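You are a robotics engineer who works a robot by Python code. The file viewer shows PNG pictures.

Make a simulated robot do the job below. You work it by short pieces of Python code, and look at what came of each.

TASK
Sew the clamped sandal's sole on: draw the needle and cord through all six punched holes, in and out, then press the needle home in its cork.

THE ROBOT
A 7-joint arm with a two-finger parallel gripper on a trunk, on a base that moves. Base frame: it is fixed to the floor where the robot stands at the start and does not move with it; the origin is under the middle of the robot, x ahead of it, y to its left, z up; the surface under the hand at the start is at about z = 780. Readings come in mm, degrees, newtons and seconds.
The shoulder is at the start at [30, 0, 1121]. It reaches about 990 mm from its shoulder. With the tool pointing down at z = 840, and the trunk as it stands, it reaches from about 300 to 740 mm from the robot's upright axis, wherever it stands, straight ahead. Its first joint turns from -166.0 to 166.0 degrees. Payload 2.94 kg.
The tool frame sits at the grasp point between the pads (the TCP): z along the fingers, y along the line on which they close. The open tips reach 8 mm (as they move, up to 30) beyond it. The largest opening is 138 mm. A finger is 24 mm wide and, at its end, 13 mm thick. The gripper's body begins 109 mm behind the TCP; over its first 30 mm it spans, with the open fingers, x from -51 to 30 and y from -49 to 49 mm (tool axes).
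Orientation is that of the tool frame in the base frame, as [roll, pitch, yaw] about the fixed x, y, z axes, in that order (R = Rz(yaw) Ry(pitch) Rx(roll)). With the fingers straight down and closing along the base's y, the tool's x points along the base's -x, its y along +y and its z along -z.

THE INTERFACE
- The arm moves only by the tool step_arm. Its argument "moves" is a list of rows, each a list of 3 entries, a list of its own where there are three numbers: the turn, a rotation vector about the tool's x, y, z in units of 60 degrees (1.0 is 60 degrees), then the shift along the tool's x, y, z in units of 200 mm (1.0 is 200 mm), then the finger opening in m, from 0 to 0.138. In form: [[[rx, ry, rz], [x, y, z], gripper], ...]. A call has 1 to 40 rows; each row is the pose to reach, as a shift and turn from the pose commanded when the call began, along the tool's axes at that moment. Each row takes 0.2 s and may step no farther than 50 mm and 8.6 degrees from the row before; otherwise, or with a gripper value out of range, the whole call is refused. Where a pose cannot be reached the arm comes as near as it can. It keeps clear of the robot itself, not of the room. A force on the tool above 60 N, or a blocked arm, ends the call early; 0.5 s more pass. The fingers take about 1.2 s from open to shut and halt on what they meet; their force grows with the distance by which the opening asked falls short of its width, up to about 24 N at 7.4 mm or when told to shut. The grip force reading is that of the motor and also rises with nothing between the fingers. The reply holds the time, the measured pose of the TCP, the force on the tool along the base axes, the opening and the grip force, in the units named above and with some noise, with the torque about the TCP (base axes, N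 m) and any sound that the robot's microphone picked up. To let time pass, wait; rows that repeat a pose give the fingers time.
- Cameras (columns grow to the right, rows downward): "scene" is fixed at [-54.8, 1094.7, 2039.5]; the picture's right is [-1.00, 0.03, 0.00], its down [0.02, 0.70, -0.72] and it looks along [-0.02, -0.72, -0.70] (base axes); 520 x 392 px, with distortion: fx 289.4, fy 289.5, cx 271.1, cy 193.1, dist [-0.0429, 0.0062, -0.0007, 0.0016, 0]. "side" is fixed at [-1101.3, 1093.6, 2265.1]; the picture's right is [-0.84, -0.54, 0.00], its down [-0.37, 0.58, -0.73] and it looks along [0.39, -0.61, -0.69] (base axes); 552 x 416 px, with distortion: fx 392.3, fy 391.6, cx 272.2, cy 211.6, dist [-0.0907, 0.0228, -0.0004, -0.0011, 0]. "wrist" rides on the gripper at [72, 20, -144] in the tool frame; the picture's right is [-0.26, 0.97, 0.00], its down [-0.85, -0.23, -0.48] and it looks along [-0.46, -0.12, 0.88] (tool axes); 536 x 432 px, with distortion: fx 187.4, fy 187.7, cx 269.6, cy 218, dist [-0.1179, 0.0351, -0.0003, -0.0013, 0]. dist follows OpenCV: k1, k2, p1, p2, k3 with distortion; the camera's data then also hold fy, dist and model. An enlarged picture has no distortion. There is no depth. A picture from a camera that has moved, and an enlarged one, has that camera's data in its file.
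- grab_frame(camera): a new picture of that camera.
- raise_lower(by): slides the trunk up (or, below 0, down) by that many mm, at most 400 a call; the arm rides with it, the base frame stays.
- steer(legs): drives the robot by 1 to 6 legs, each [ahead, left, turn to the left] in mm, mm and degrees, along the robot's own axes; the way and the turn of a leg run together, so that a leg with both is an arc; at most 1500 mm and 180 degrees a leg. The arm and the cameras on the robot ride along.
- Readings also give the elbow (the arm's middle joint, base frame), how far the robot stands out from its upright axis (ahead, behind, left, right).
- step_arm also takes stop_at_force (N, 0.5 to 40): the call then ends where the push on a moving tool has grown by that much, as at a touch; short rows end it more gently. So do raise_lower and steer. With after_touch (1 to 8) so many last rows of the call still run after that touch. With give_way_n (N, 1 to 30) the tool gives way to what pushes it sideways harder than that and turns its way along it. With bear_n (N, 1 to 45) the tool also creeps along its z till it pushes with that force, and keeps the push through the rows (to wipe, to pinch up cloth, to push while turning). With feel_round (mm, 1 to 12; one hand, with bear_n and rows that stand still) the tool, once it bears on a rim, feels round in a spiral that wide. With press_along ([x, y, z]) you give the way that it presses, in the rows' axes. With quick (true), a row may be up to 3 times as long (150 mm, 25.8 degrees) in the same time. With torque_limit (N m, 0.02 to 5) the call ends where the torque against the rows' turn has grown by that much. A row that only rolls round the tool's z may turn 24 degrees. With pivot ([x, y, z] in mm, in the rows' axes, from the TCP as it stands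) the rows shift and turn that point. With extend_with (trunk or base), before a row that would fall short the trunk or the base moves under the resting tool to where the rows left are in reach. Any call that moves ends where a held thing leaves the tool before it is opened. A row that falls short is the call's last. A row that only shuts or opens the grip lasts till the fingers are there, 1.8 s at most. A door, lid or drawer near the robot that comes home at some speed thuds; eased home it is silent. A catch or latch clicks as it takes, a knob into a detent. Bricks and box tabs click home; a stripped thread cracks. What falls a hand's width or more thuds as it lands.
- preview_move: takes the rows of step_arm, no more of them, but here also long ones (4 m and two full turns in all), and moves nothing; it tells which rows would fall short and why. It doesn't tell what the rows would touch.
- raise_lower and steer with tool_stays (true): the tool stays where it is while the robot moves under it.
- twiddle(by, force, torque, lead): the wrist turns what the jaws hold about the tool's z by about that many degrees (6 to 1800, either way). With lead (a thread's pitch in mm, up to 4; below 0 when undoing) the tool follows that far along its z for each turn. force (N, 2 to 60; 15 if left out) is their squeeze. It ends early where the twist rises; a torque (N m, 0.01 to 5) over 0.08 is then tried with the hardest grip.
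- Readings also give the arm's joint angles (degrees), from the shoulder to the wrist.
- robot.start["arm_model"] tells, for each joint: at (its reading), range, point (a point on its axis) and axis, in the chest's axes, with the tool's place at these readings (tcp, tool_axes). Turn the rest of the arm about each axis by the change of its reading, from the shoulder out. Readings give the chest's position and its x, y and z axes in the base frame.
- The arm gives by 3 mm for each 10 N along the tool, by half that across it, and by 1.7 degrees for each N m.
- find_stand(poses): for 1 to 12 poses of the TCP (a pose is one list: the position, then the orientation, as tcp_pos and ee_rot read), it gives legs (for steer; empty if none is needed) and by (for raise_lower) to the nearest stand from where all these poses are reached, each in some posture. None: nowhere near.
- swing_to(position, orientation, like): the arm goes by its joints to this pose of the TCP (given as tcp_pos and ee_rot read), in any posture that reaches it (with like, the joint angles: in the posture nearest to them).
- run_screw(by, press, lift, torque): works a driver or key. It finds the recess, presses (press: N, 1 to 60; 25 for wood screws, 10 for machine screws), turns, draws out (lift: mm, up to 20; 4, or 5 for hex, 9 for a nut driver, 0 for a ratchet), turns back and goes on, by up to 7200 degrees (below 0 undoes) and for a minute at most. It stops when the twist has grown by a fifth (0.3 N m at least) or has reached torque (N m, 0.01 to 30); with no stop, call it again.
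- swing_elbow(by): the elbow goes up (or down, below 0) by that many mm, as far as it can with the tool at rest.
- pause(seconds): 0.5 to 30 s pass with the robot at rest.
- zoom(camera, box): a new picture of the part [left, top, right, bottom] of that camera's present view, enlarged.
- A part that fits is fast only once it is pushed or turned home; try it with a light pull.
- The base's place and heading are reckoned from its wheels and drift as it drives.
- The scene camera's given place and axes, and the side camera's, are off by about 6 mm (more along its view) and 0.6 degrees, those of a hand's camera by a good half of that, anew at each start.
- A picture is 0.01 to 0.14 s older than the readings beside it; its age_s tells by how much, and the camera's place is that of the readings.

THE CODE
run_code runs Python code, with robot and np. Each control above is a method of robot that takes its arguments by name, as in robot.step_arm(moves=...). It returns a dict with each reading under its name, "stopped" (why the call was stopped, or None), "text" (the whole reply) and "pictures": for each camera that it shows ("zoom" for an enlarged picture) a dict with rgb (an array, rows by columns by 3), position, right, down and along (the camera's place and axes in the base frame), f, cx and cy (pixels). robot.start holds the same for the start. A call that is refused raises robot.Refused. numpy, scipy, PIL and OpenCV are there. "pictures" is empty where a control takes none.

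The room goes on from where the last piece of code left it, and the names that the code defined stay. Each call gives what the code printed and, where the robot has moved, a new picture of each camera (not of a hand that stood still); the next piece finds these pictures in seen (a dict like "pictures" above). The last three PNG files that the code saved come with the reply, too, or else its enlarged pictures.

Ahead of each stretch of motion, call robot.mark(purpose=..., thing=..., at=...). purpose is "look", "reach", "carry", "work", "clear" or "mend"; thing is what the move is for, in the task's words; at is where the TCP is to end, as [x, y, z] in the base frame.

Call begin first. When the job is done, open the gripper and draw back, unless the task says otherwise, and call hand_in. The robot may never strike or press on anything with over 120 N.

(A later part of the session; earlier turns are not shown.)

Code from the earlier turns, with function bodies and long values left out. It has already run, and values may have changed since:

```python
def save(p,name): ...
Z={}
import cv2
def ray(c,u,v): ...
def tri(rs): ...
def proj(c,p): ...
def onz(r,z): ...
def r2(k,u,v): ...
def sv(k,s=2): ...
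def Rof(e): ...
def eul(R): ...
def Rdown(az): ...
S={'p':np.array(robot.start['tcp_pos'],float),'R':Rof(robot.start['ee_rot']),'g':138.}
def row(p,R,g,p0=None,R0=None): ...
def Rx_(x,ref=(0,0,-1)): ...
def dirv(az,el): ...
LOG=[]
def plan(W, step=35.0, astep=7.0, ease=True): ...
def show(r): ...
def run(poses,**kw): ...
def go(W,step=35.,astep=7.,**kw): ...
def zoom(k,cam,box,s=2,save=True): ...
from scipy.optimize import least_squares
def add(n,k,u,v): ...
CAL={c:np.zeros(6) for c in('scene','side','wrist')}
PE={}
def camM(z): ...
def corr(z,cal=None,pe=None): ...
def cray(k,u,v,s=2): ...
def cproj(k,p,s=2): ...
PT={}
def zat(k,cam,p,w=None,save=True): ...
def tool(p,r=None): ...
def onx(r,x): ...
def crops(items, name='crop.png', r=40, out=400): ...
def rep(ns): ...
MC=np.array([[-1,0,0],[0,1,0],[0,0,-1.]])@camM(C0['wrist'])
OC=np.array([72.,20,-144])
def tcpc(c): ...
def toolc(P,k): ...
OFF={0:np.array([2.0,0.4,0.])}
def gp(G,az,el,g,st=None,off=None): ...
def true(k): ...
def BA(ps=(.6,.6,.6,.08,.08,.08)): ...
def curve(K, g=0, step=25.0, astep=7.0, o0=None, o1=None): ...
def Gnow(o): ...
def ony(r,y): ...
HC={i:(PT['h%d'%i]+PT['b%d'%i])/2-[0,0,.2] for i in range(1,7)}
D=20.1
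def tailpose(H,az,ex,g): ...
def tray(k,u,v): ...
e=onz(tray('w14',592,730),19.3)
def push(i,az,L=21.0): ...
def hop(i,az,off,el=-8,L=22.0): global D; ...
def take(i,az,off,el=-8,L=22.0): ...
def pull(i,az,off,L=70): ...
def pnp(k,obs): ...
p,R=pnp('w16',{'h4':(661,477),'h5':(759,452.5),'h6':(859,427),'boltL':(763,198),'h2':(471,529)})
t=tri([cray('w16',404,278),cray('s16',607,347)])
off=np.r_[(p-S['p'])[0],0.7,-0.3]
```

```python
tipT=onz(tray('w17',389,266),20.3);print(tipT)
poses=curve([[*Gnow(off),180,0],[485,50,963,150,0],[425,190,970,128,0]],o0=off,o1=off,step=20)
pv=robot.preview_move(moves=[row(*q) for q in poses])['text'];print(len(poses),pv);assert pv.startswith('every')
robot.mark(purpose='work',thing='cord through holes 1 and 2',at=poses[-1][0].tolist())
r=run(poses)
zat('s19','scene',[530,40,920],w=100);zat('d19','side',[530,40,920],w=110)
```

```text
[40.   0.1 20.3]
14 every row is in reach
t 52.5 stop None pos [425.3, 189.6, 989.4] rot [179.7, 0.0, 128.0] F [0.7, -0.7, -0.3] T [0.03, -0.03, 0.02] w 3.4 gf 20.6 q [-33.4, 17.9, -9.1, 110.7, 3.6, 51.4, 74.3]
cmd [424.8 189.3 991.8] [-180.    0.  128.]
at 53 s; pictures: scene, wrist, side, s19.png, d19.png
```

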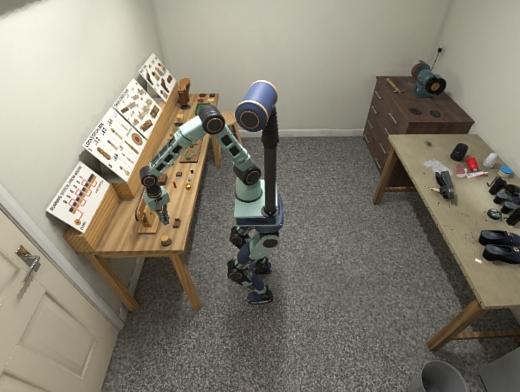

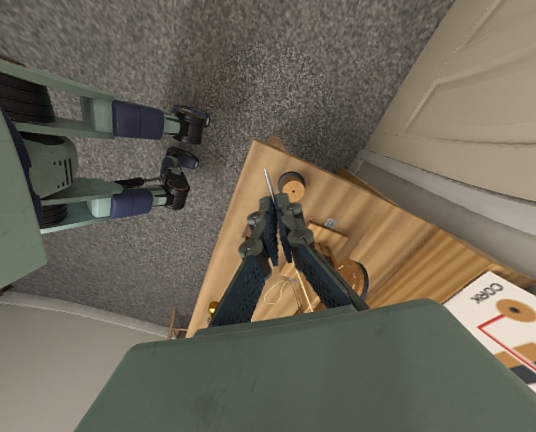

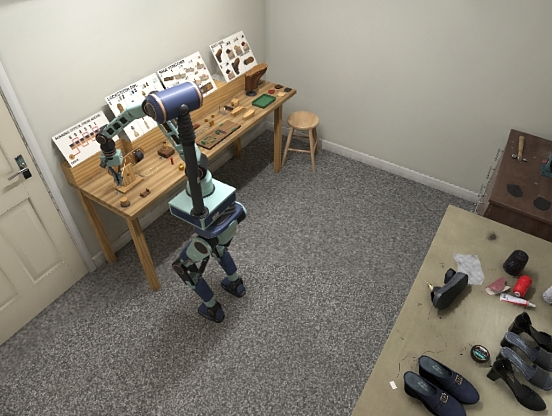

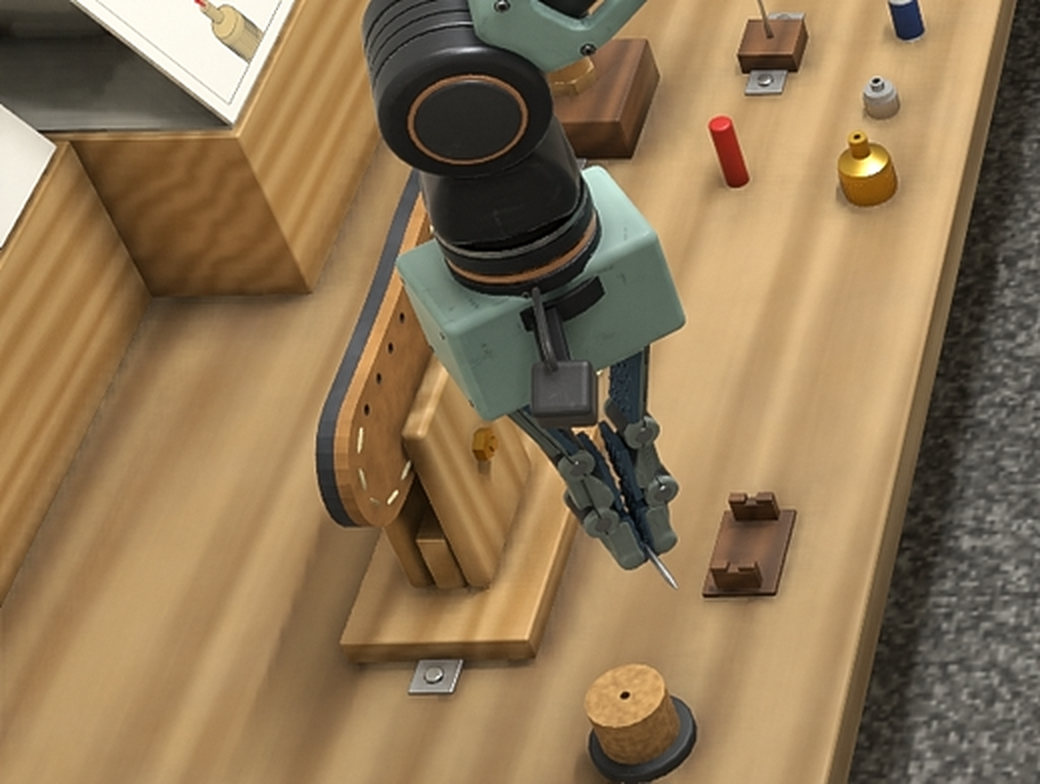

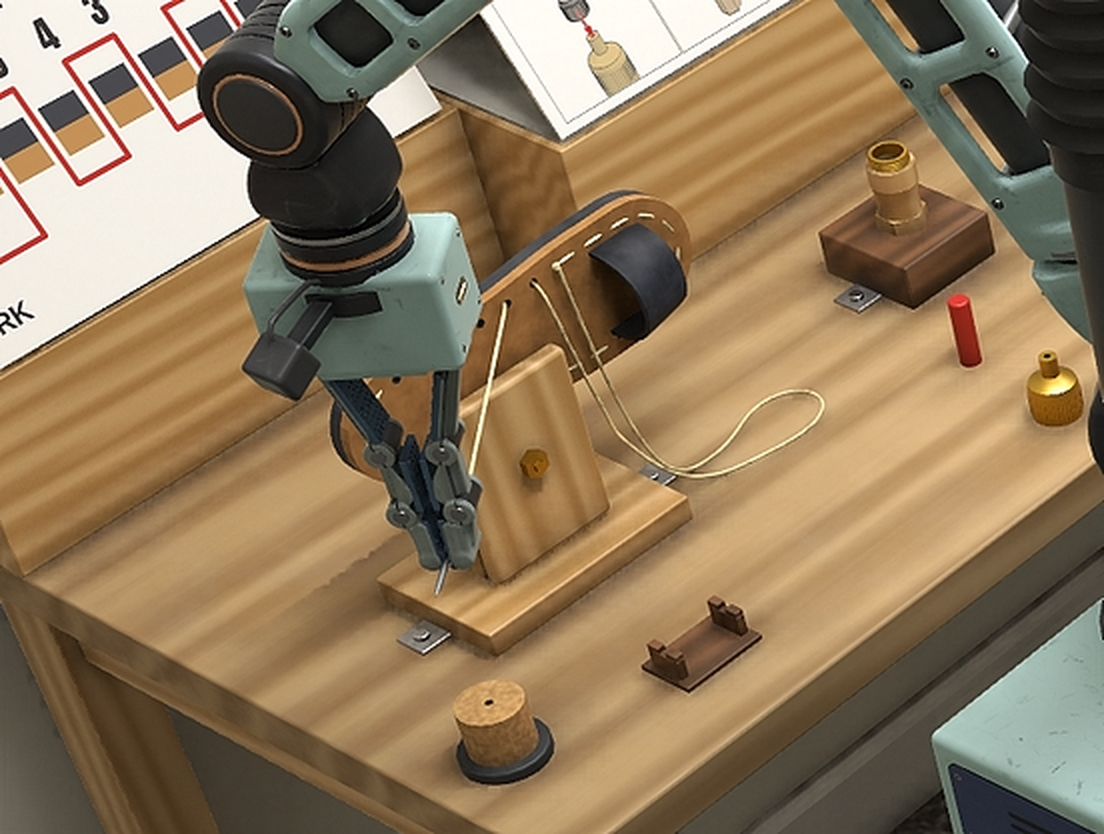

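```python
r=robot.pause(seconds=1.0);print(r['text'])
```

```text
t: 54.6
tcp_pos: [425.5, 190.6, 991.5]
ee_rot: [179.7, -0.1, 128.0]
ft_force: [0.4, 0.1, -0.1]
mean force: [0.0, -0.12, -0.16]
torque: [0.0, -0.01, -0.01]
grip_width: 3.4
grip_force: 21.2
joint angles: [-33.3, 17.8, -9.1, 110.7, 3.7, 51.5, 74.2]
elbow: [155.0, 75.2, 1451.6]
trunk travel left (down, up): [-341.0, 113.0]
robot x, y, heading: [0.3, -2.4, 0.1]
stands out: [481.0, 283.0, 283.0, 283.0]
chest position: [1.0, 0.6, 1122.3]
chest axes: [[1.0, 0.0, 0.0], [0.0, 1.0, 0.0], [0.0, 0.0, 1.0]]
at 55 s; pictures: scene, wrist, side
```

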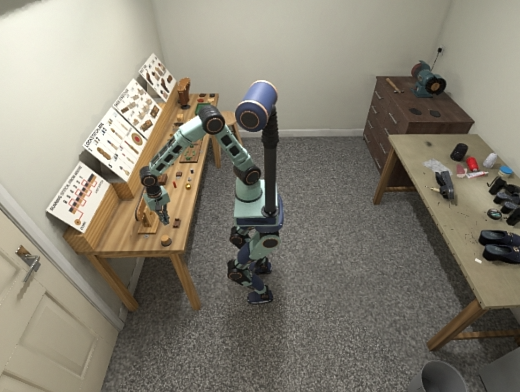

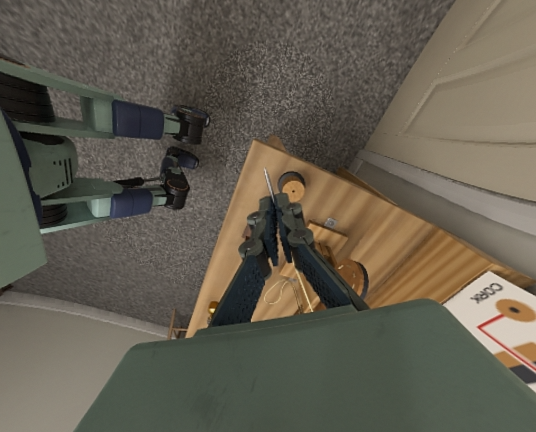

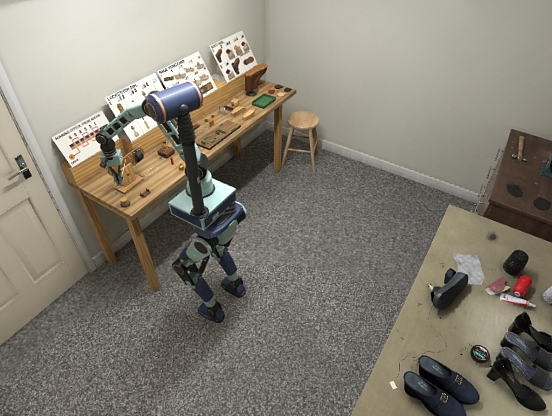

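```python
def runcurve(poses,purpose,thing,**kw):
    pv=robot.preview_move(moves=[row(*q) for q in poses])['text'];print(len(poses),pv);assert pv.startswith('every')
    robot.mark(purpose=purpose,thing=thing,at=poses[-1][0].tolist())
    return run(poses,**kw)
D=21.0
OFF[0]=np.array([1.8,0.5,0]);H=HC[3];G=H-[55,0,0]
r=runcurve(curve([[*Gnow(off),128,0],[480,90,965,62,0],[*G,0,0]],o0=off,o1=OFF[0]),'carry','needle to hole 3')
zat('s20','scene',[560,30,920]);zat('w20','wrist',[575,30,960],w=330);zat('d20','side',[560,30,920],save=False)
t=G+[40,0,0];e=G-[42,0,0]
crops([('s20',*cproj('s20',t)),('s20',*cproj('s20',e)),('d20',*cproj('d20',e)),('w20',*cproj('w20',t))]+[('w20',*cproj('w20',PT[n])) for n in ['cork','brass','red','knot','rest_b']])
```

```text
21 every row is in reach
t 59.1 stop None pos [537.0, 30.8, 980.2] rot [179.9, -0.2, 0.0] F [0.4, 0.5, -0.3] T [-0.01, 0.01, 0.0] w 3.4 gf 20.9 q [-30.6, 32.8, -36.8, 96.4, 22.5, 58.2, 166.1]
cmd [536.4  30.3 980.1] [180.   0.   0.]
at 60 s; pictures: scene, wrist, side, s20.png, w20.png, crop.png
```

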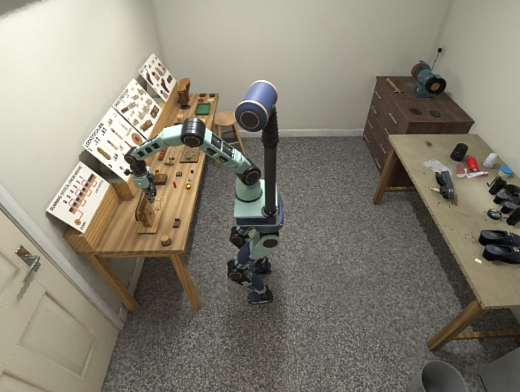

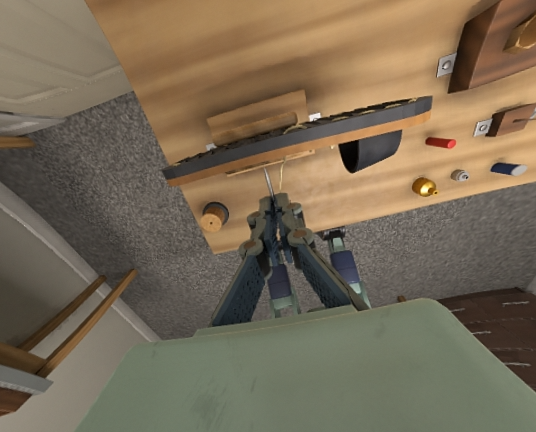

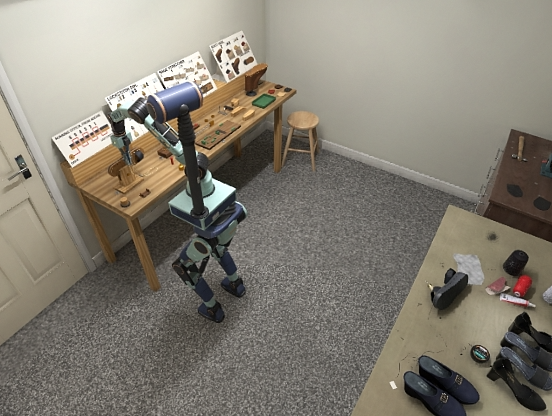

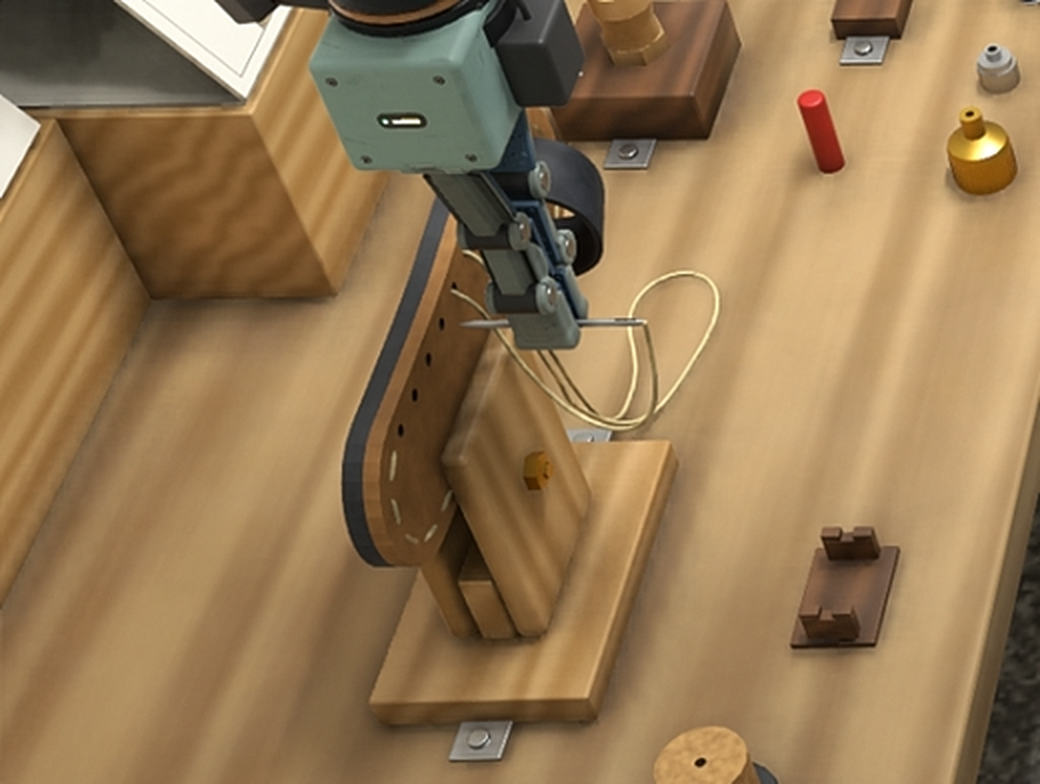

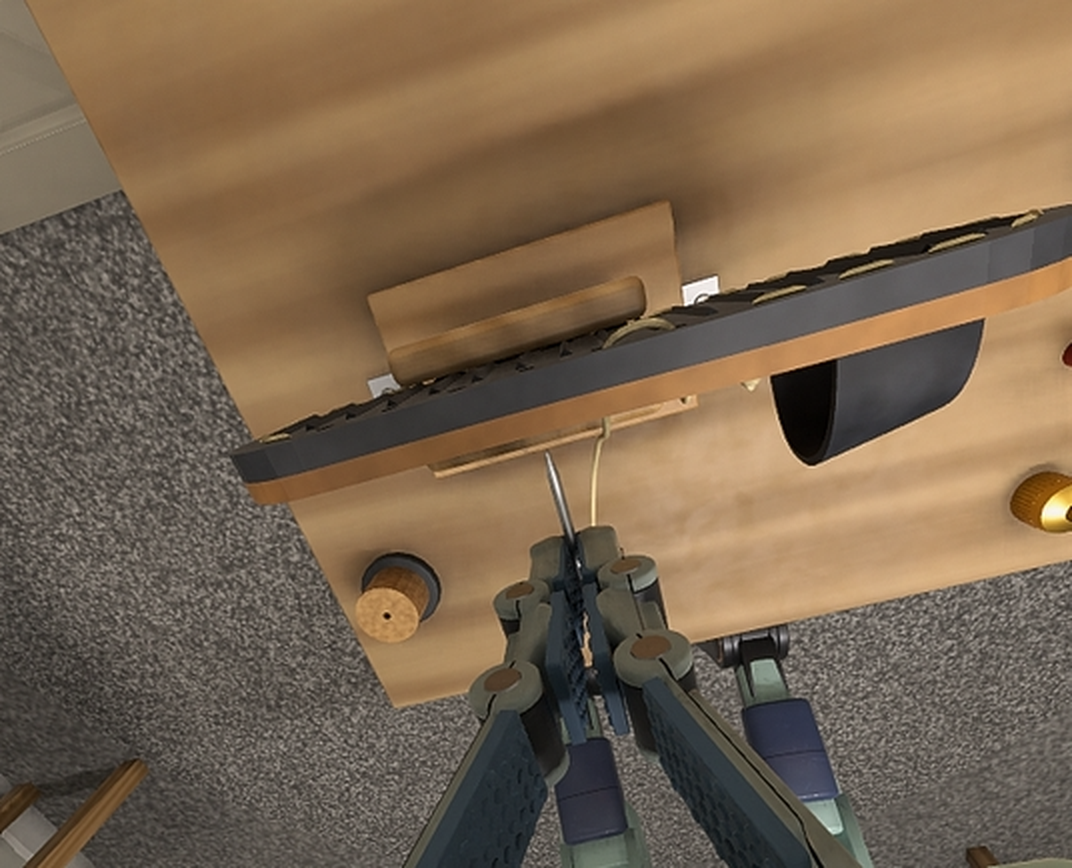

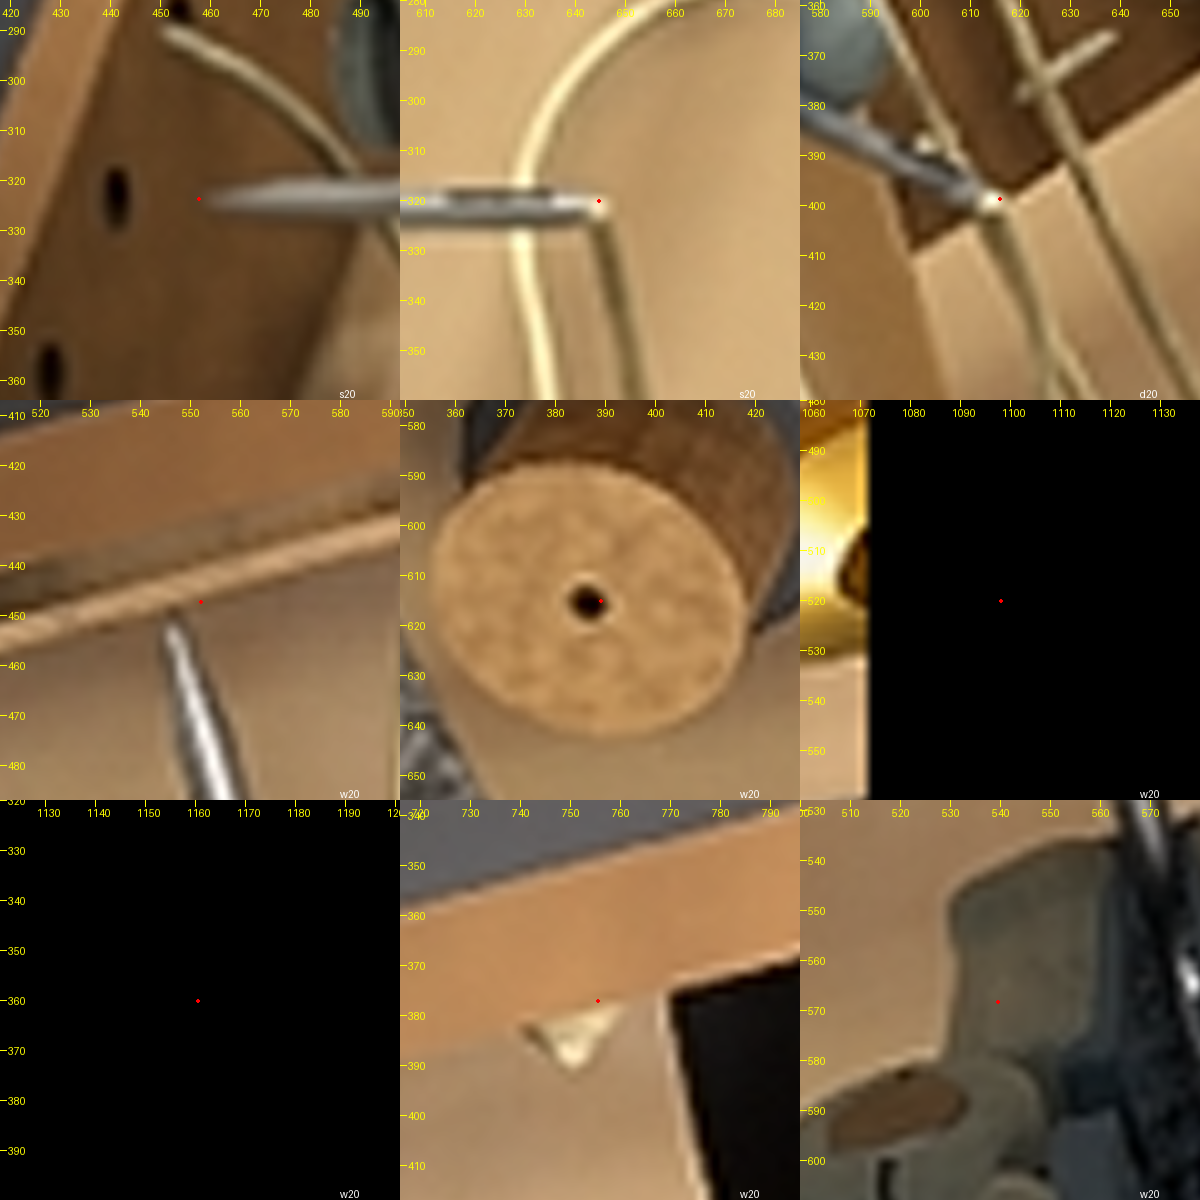

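```python
PT['knot_tip']=onz(cray('w4',727,343),965.2);print(PT['knot_tip'])
p,R=pnp('w20',{'cork':(386.5,615.5),'knot_tip':(750.5,389.5)})
t=tri([cray('w20',546,451),cray('s20',458.5,324)]);e=tri([cray('s20',644.5,321.5),cray('d20',614.5,399)]);print(t,e,(t[0]-p)@R,H)
def insert(i,az,tip,gx,L=20.8):
    H=HC[i];s=np.sign(np.cos(np.radians(az)));c=np.r_[0,(H-tip)[1:]];assert np.abs(c).max()<3
    p=S['p']+c;d0=abs(H[0]-tip[0])-8.1;dd=abs(H[0]-gx)-L;x=np.array([s,0,0]);print('corr',c,'gap',d0,'travel',dd)
    robot.mark(purpose='work',thing='needle into hole %d'%i,at=(p+dd*x).tolist())
    return go([(p+(d0-3)*x,None,0,4.5),(p+(d0+7)*x,None,0,2.5),(p+dd*x,None,0,4.5)],stop_at_force=8)
r=insert(3,0,t[0],p[0])
zat('s21','scene',[560,30,920]);zat('w21','wrist',[600,30,960],w=200)
```

```text
[580.5 -27.4 965.2]
res [ 0.5  0.1  0.3 -0.1] true-cmd [ 1.   1.3 -0.3] [180.   -0.2   0.1]
(array([577.6,  31.6, 959.6]), [0.10133689988107718, 0.10133689988112204]) (array([496. ,  31.9, 959.5]), [0.10976848898504189, 0.10976848898490732]) [40.2 -0.  20.2] [593.2  30.8 959.1]
corr [ 0.  -0.8 -0.6] gap 7.481912933631543 travel 34.998721726799275
t 62.1 stop None pos [570.9, 30.3, 978.6] rot [180.0, -0.1, 0.1] F [0.0, 0.7, 0.5] T [0.0, 0.04, 0.0] w 3.4 gf 20.7 q [-27.5, 37.8, -35.8, 88.1, 24.0, 61.9, 165.9]
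cmd [571.4  29.5 979.5] [180.   0.   0.]
at 63 s; pictures: scene, wrist, side, s21.png, w21.png
```

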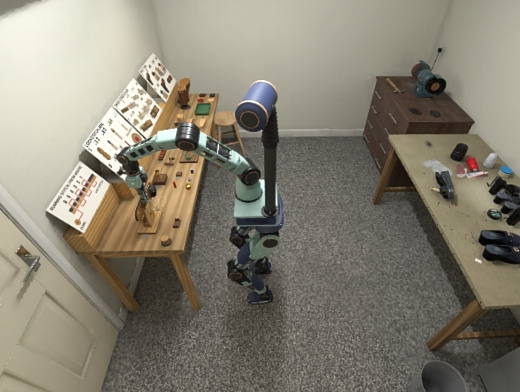

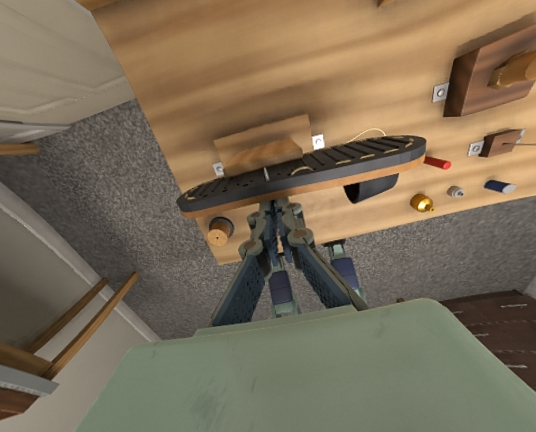

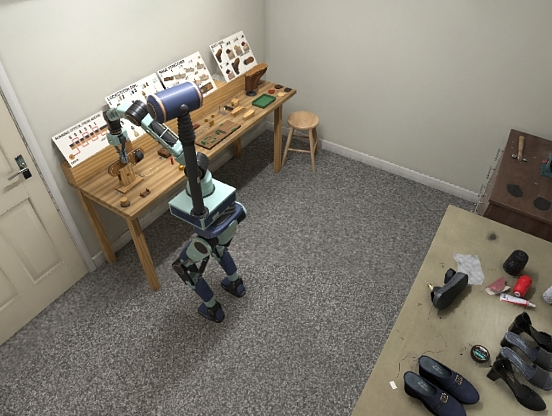

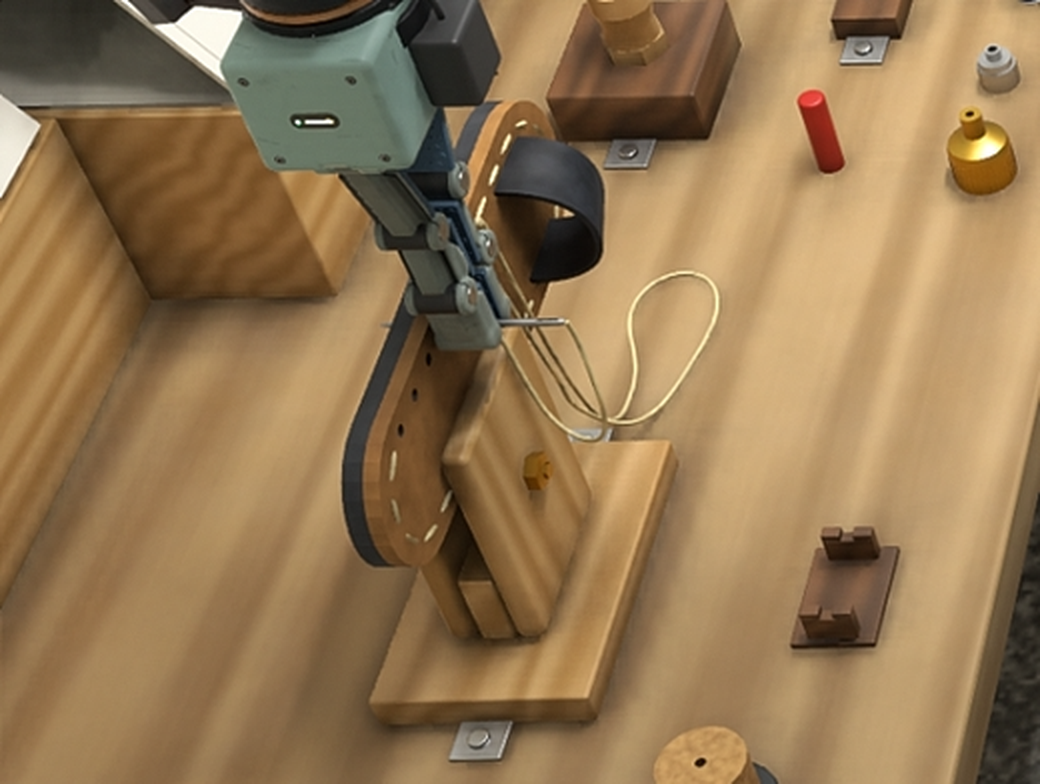

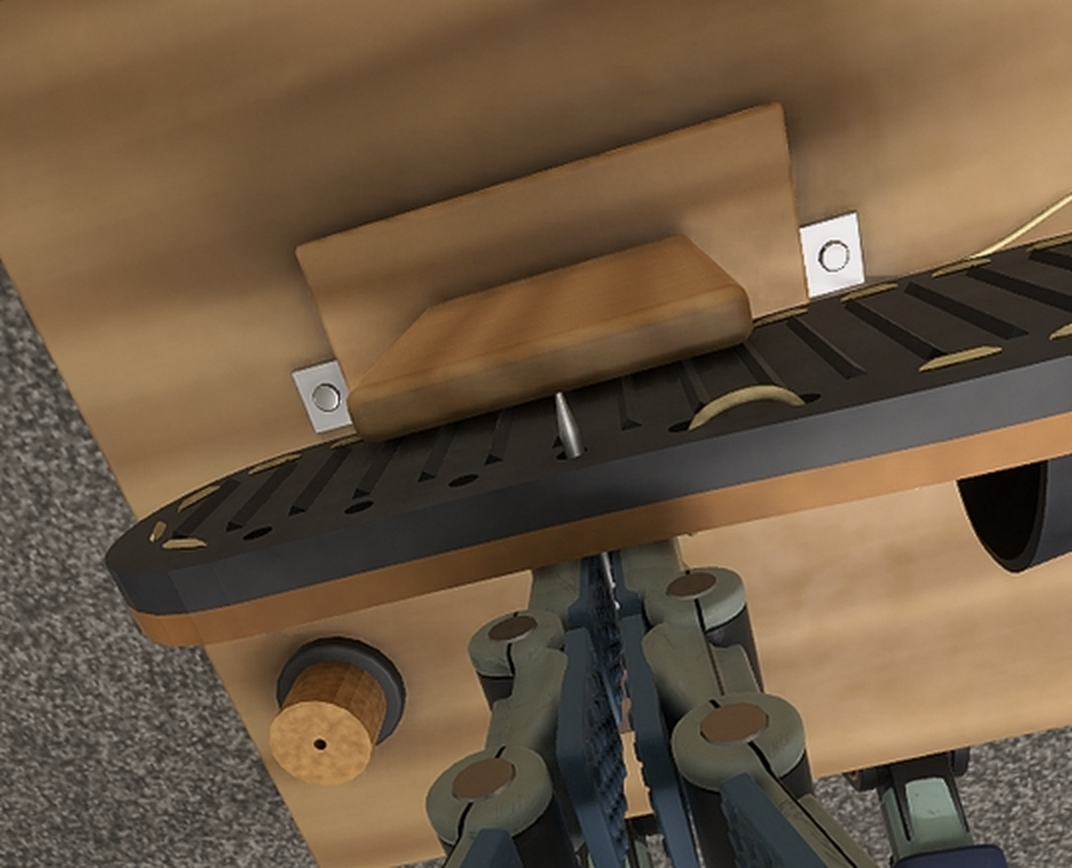

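```python
p,R=pnp('w21',{'cork':(320.5,744),'boltL':(325,398),'boltR':(834,257),'b4':(464,481),'b5':(359,507),'b6':(258,533)})
e=ony(cray('s21',567,322),H[1]);print(e)
OFF[0]=np.array([1.1,1.2,0]);D=20.1
w=tailpose(H,0,e[0],10)
robot.mark(purpose='reach',thing='eye end of the needle',at=w[0].tolist())
r=go([(S['p'],None,10),w])
zat('s22','scene',[560,30,920]);zat('w22','wrist',[570,30,960],w=200)
```

```text
res [-0.1  0.3  1.2 -0.3 -0.5 -0.4 -0.4 -0.2  0.2  0.4 -0.2  0.3] true-cmd [1.3 0.7 0.4] [180.   -0.1   0.2]
[530.4  30.8 958.9]
t 64.0 stop None pos [525.1, 29.6, 969.2] rot [179.9, -7.5, 0.1] F [-0.8, -0.8, 0.1] T [-0.04, -0.03, -0.04] w 10.1 gf 0.1 q [-33.9, 27.2, -37.6, 107.4, 23.0, 45.0, 164.8]
cmd [525.1  29.6 970.5] [180.   -7.5   0. ]
at 64 s; pictures: scene, wrist, side, s22.png, w22.png
```

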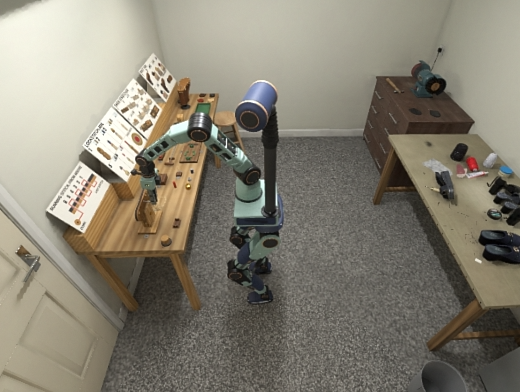

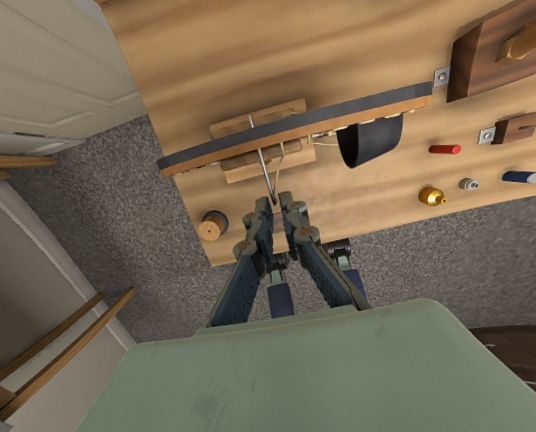

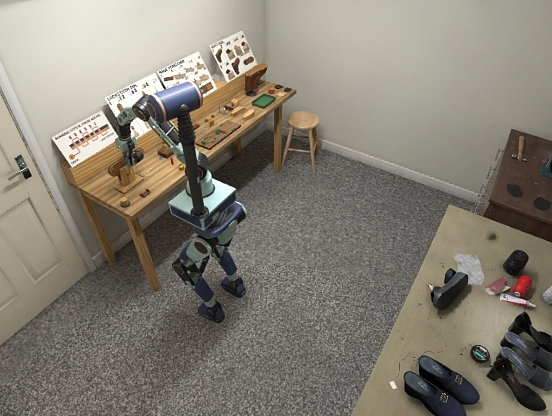

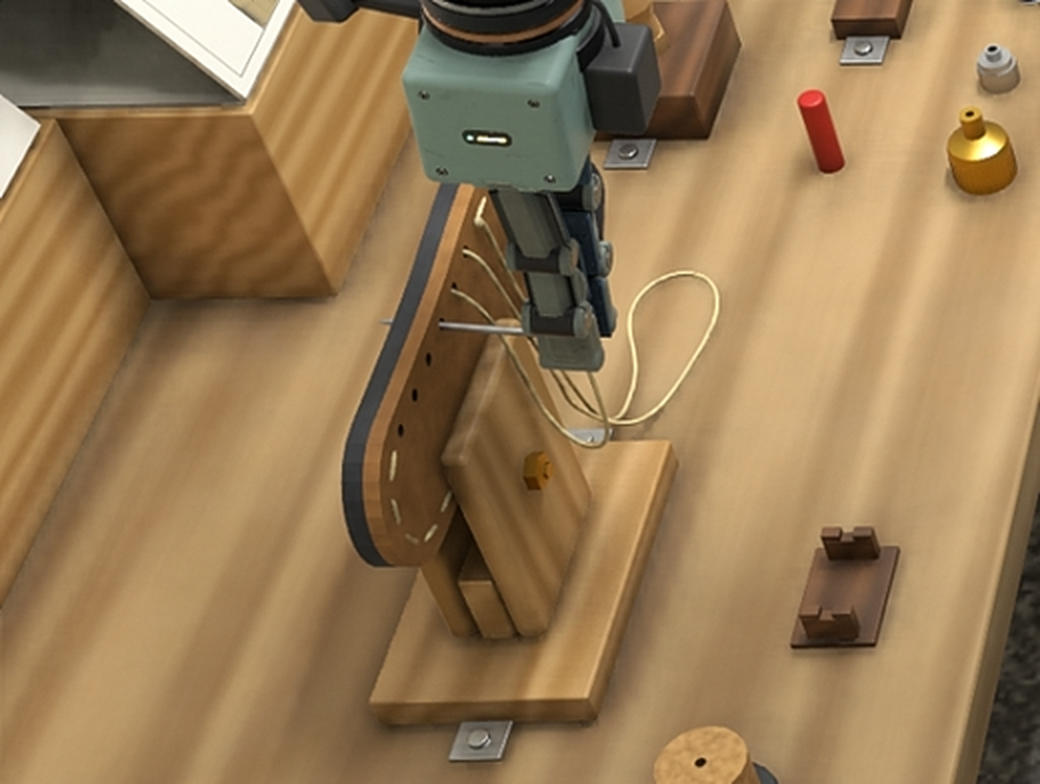

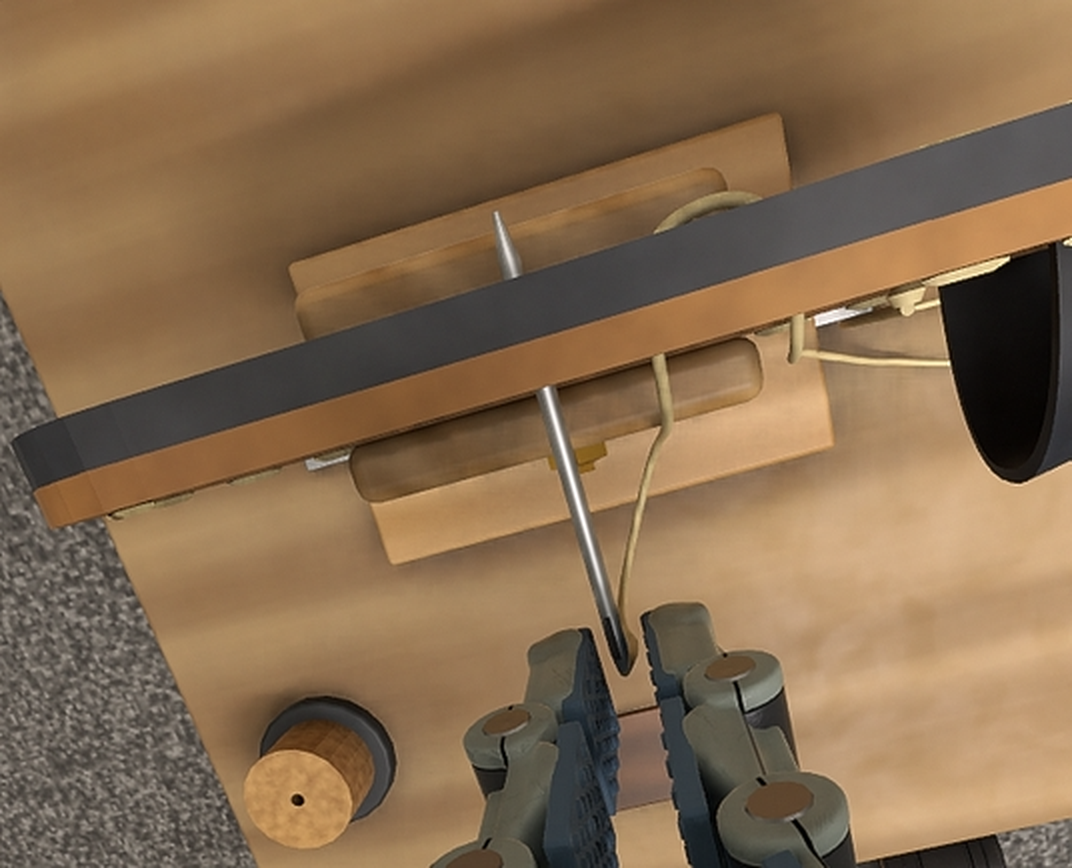

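```python
e=onz(tray('w22',625,674),19.3);print(e)
assert -2<e[0]<5
OFF[0]=np.array([1.3,0.9,0])
r=push(3,0,L=20.8)
assert not r['stopped']
zat('w23','wrist',[620,30,960],w=200)
off=OFF[0].copy()
hop(3,0,off)
zat('s24','scene',[600,30,920]);zat('w24','wrist',[610,30,960],w=200)
```

```text
[ 2.4 -0.3 19.3]
t 64.9 stop None pos [524.8, 29.4, 969.2] rot [179.9, -7.4, 0.1] F [-1.5, 0.6, 0.3] T [-0.03, 0.03, 0.03] w 3.4 gf 20.6 q [-33.9, 27.3, -37.6, 107.3, 23.0, 45.1, 164.8]
cmd [525.1  29.6 970.5] [180.   -7.5   0. ]
t 67.9 stop None pos [572.8, 30.3, 978.7] rot [179.9, -0.2, 0.1] F [0.0, 0.7, -0.6] T [-0.03, -0.01, 0.01] w 3.1 gf 21.1 q [-27.7, 37.8, -35.9, 88.3, 24.1, 61.6, 165.8]
cmd [571.1  29.9 979.2] [180.   0.   0.]
t 69.6 stop None pos [617.2, 30.7, 992.6] rot [-179.9, 8.1, 0.2] F [0.0, 0.4, 0.0] T [0.02, 0.0, 0.01] w 12.7 gf 0.1 q [-19.8, 50.5, -33.9, 62.3, 25.0, 82.3, 169.0]
cmd [617.7  29.9 994.2] [180.   8.   0.]
at 70 s; pictures: scene, wrist, side, w23.png, s24.png, w24.png
```

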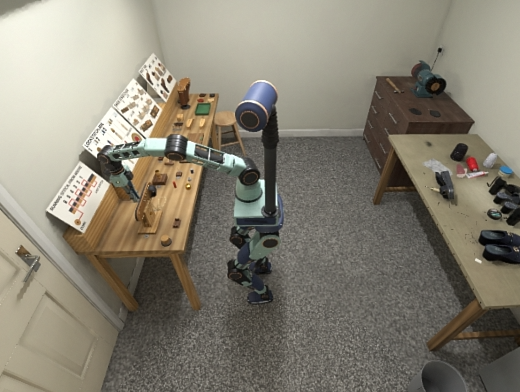

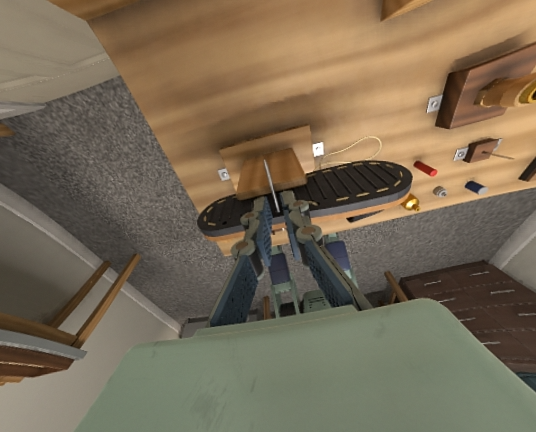

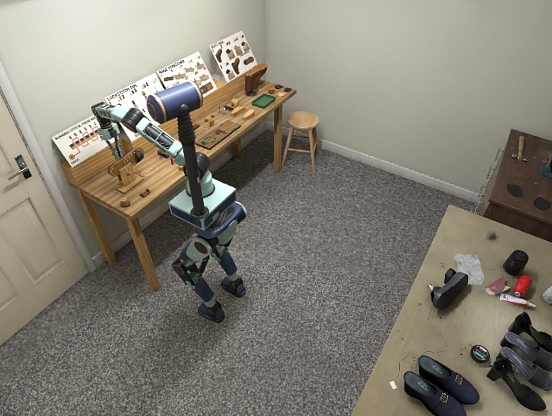

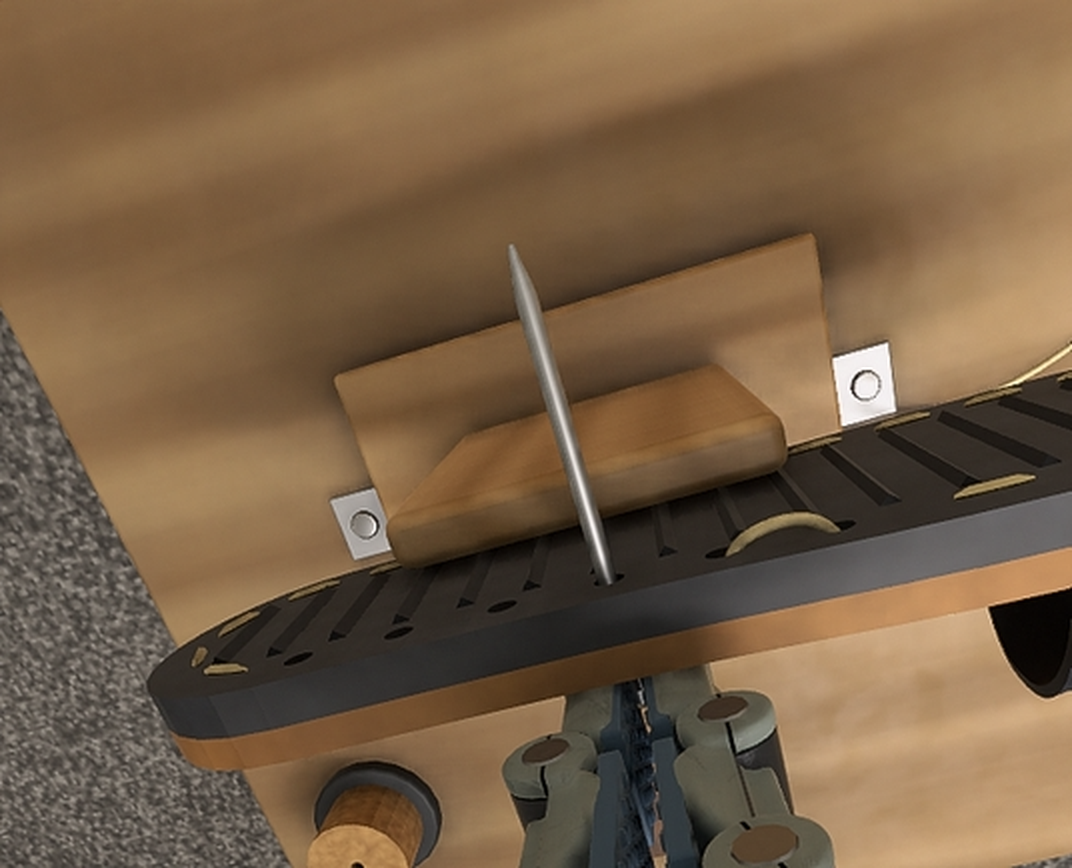

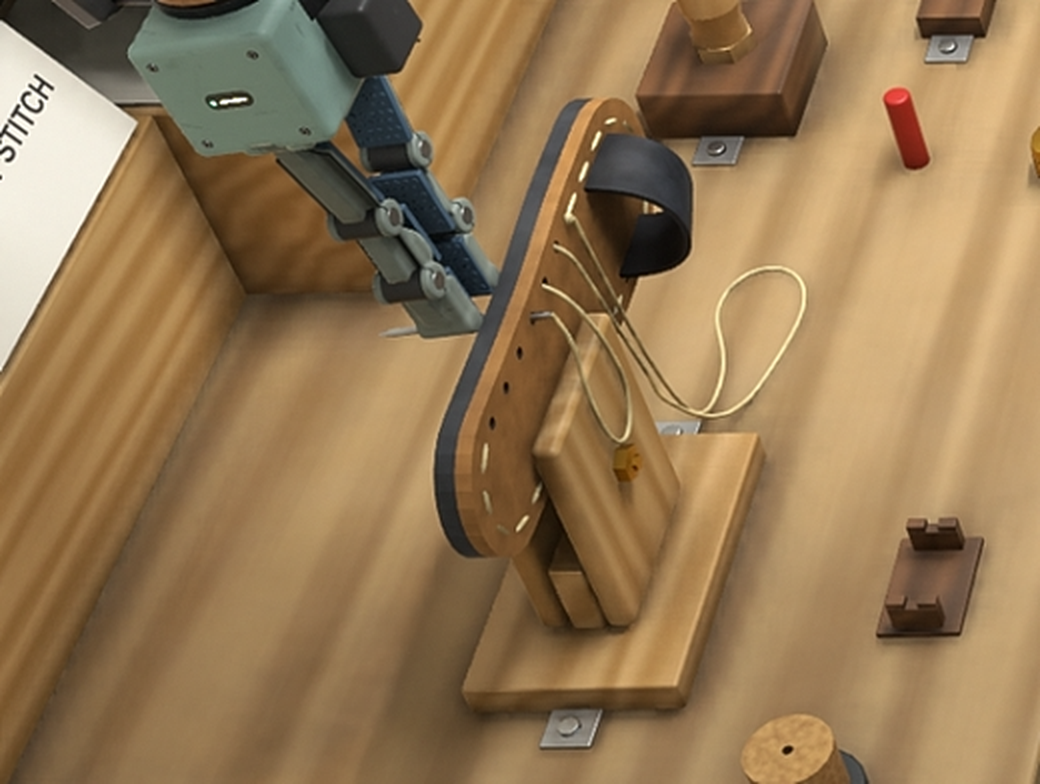

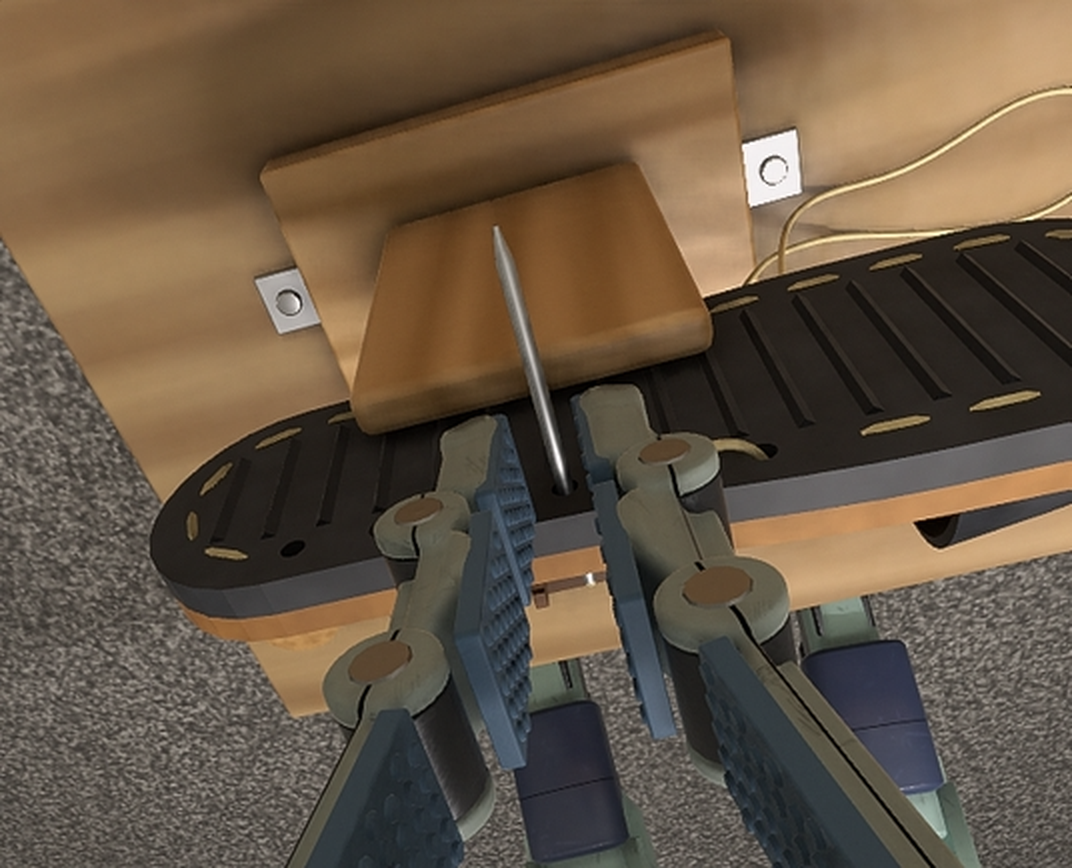

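```python
p,R=pnp('w24',{'b6':(293,548),'b3':(565,488),'b1':(765,452),'boltL':(288,302),'boltR':(774,170)})
t=tri([cray('w24',496,225),cray('s24',379,335)]);print(t)
off=np.r_[(p-S['p'])[0],0.9,0];print(off)
assert abs(t[0][1]-HC[3][1])<3 and abs(off[0])<2.5
take(3,0,off,L=21.8)
zat('w25','wrist',[610,30,960],w=200,save=False);zat('s25','scene',[600,30,920],save=False)
r=pull(3,0,off,L=60);assert not r['stopped']
D=21.0;OFF[180]=np.array([-0.4,0.7,-0.3])
H=HC[4];G=H+[55,0,0];g0=Gnow(off)
r=runcurve(curve([[*g0,0,0],[678,52,960,22,0],[678,110,963,62,0],[664,165,965,92,0],[664,100,962,140,0],[*G,179.8,0]],o0=off,o1=OFF[180]),'carry','needle and cord to hole 4')
zat('s26','scene',[620,40,920]);zat('w26','wrist',[600,40,960],w=200)
t=G-[40,0,0];e=G+[42,0,0]
crops([('s26',*cproj('s26',t)),('s26',*cproj('s26',e)),('w26',*cproj('w26',t))]+[('w26',*cproj('w26',PT[n])) for n in ['h4','h5','h6']])
```

```text
res [-0.1 -0.1  0.5 -0.8 -0.5  0.2  0.5  0.2  0.   0.6] true-cmd [ 0.8  1.4 -1.2] [180.    8.3   0.3]
(array([656.6,  30.7, 950.1]), [0.05522924331132245, 0.05522924331139219])
[0.8 0.9 0. ]
t 70.8 stop None pos [619.1, 29.4, 977.1] rot [-179.9, 8.0, 0.2] F [0.6, 0.1, -0.1] T [0.0, -0.03, -0.01] w 12.7 gf 0.1 q [-19.8, 51.3, -33.6, 63.7, 25.4, 80.2, 168.6]
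cmd [617.   29.9 977.2] [180.   8.   0.]
t 71.6 stop None pos [619.0, 29.8, 977.1] rot [-179.9, 8.0, 0.2] F [0.3, 0.8, -0.6] T [0.05, 0.0, -0.02] w 3.0 gf 20.7 q [-19.8, 51.3, -33.6, 63.7, 25.4, 80.1, 168.6]
cmd [617.   29.9 977.2] [180.   8.   0.]
t 74.0 stop None pos [653.3, 30.9, 979.7] rot [179.9, -0.2, 0.1] F [0.1, -0.1, -0.1] T [0.0, 0.01, 0.01] w 3.0 gf 21.4 q [-20.4, 50.3, -33.9, 64.8, 26.7, 72.0, 168.3]
cmd [652.5  29.9 980.6] [180.   0.   0.]
28 every row is in reach
t 80.0 stop None pos [649.2, 50.3, 979.6] rot [179.9, 0.0, 179.6] F [-0.7, 0.4, 0.4] T [0.0, 0.05, 0.0] w 3.0 gf 21.5 q [-4.3, 46.0, 0.5, 65.4, -0.2, 68.6, 5.1]
cmd [648.6  50.9 979.7] [180.    0.  179.8]
at 80 s; pictures: scene, wrist, side, s26.png, w26.png, crop.png
```

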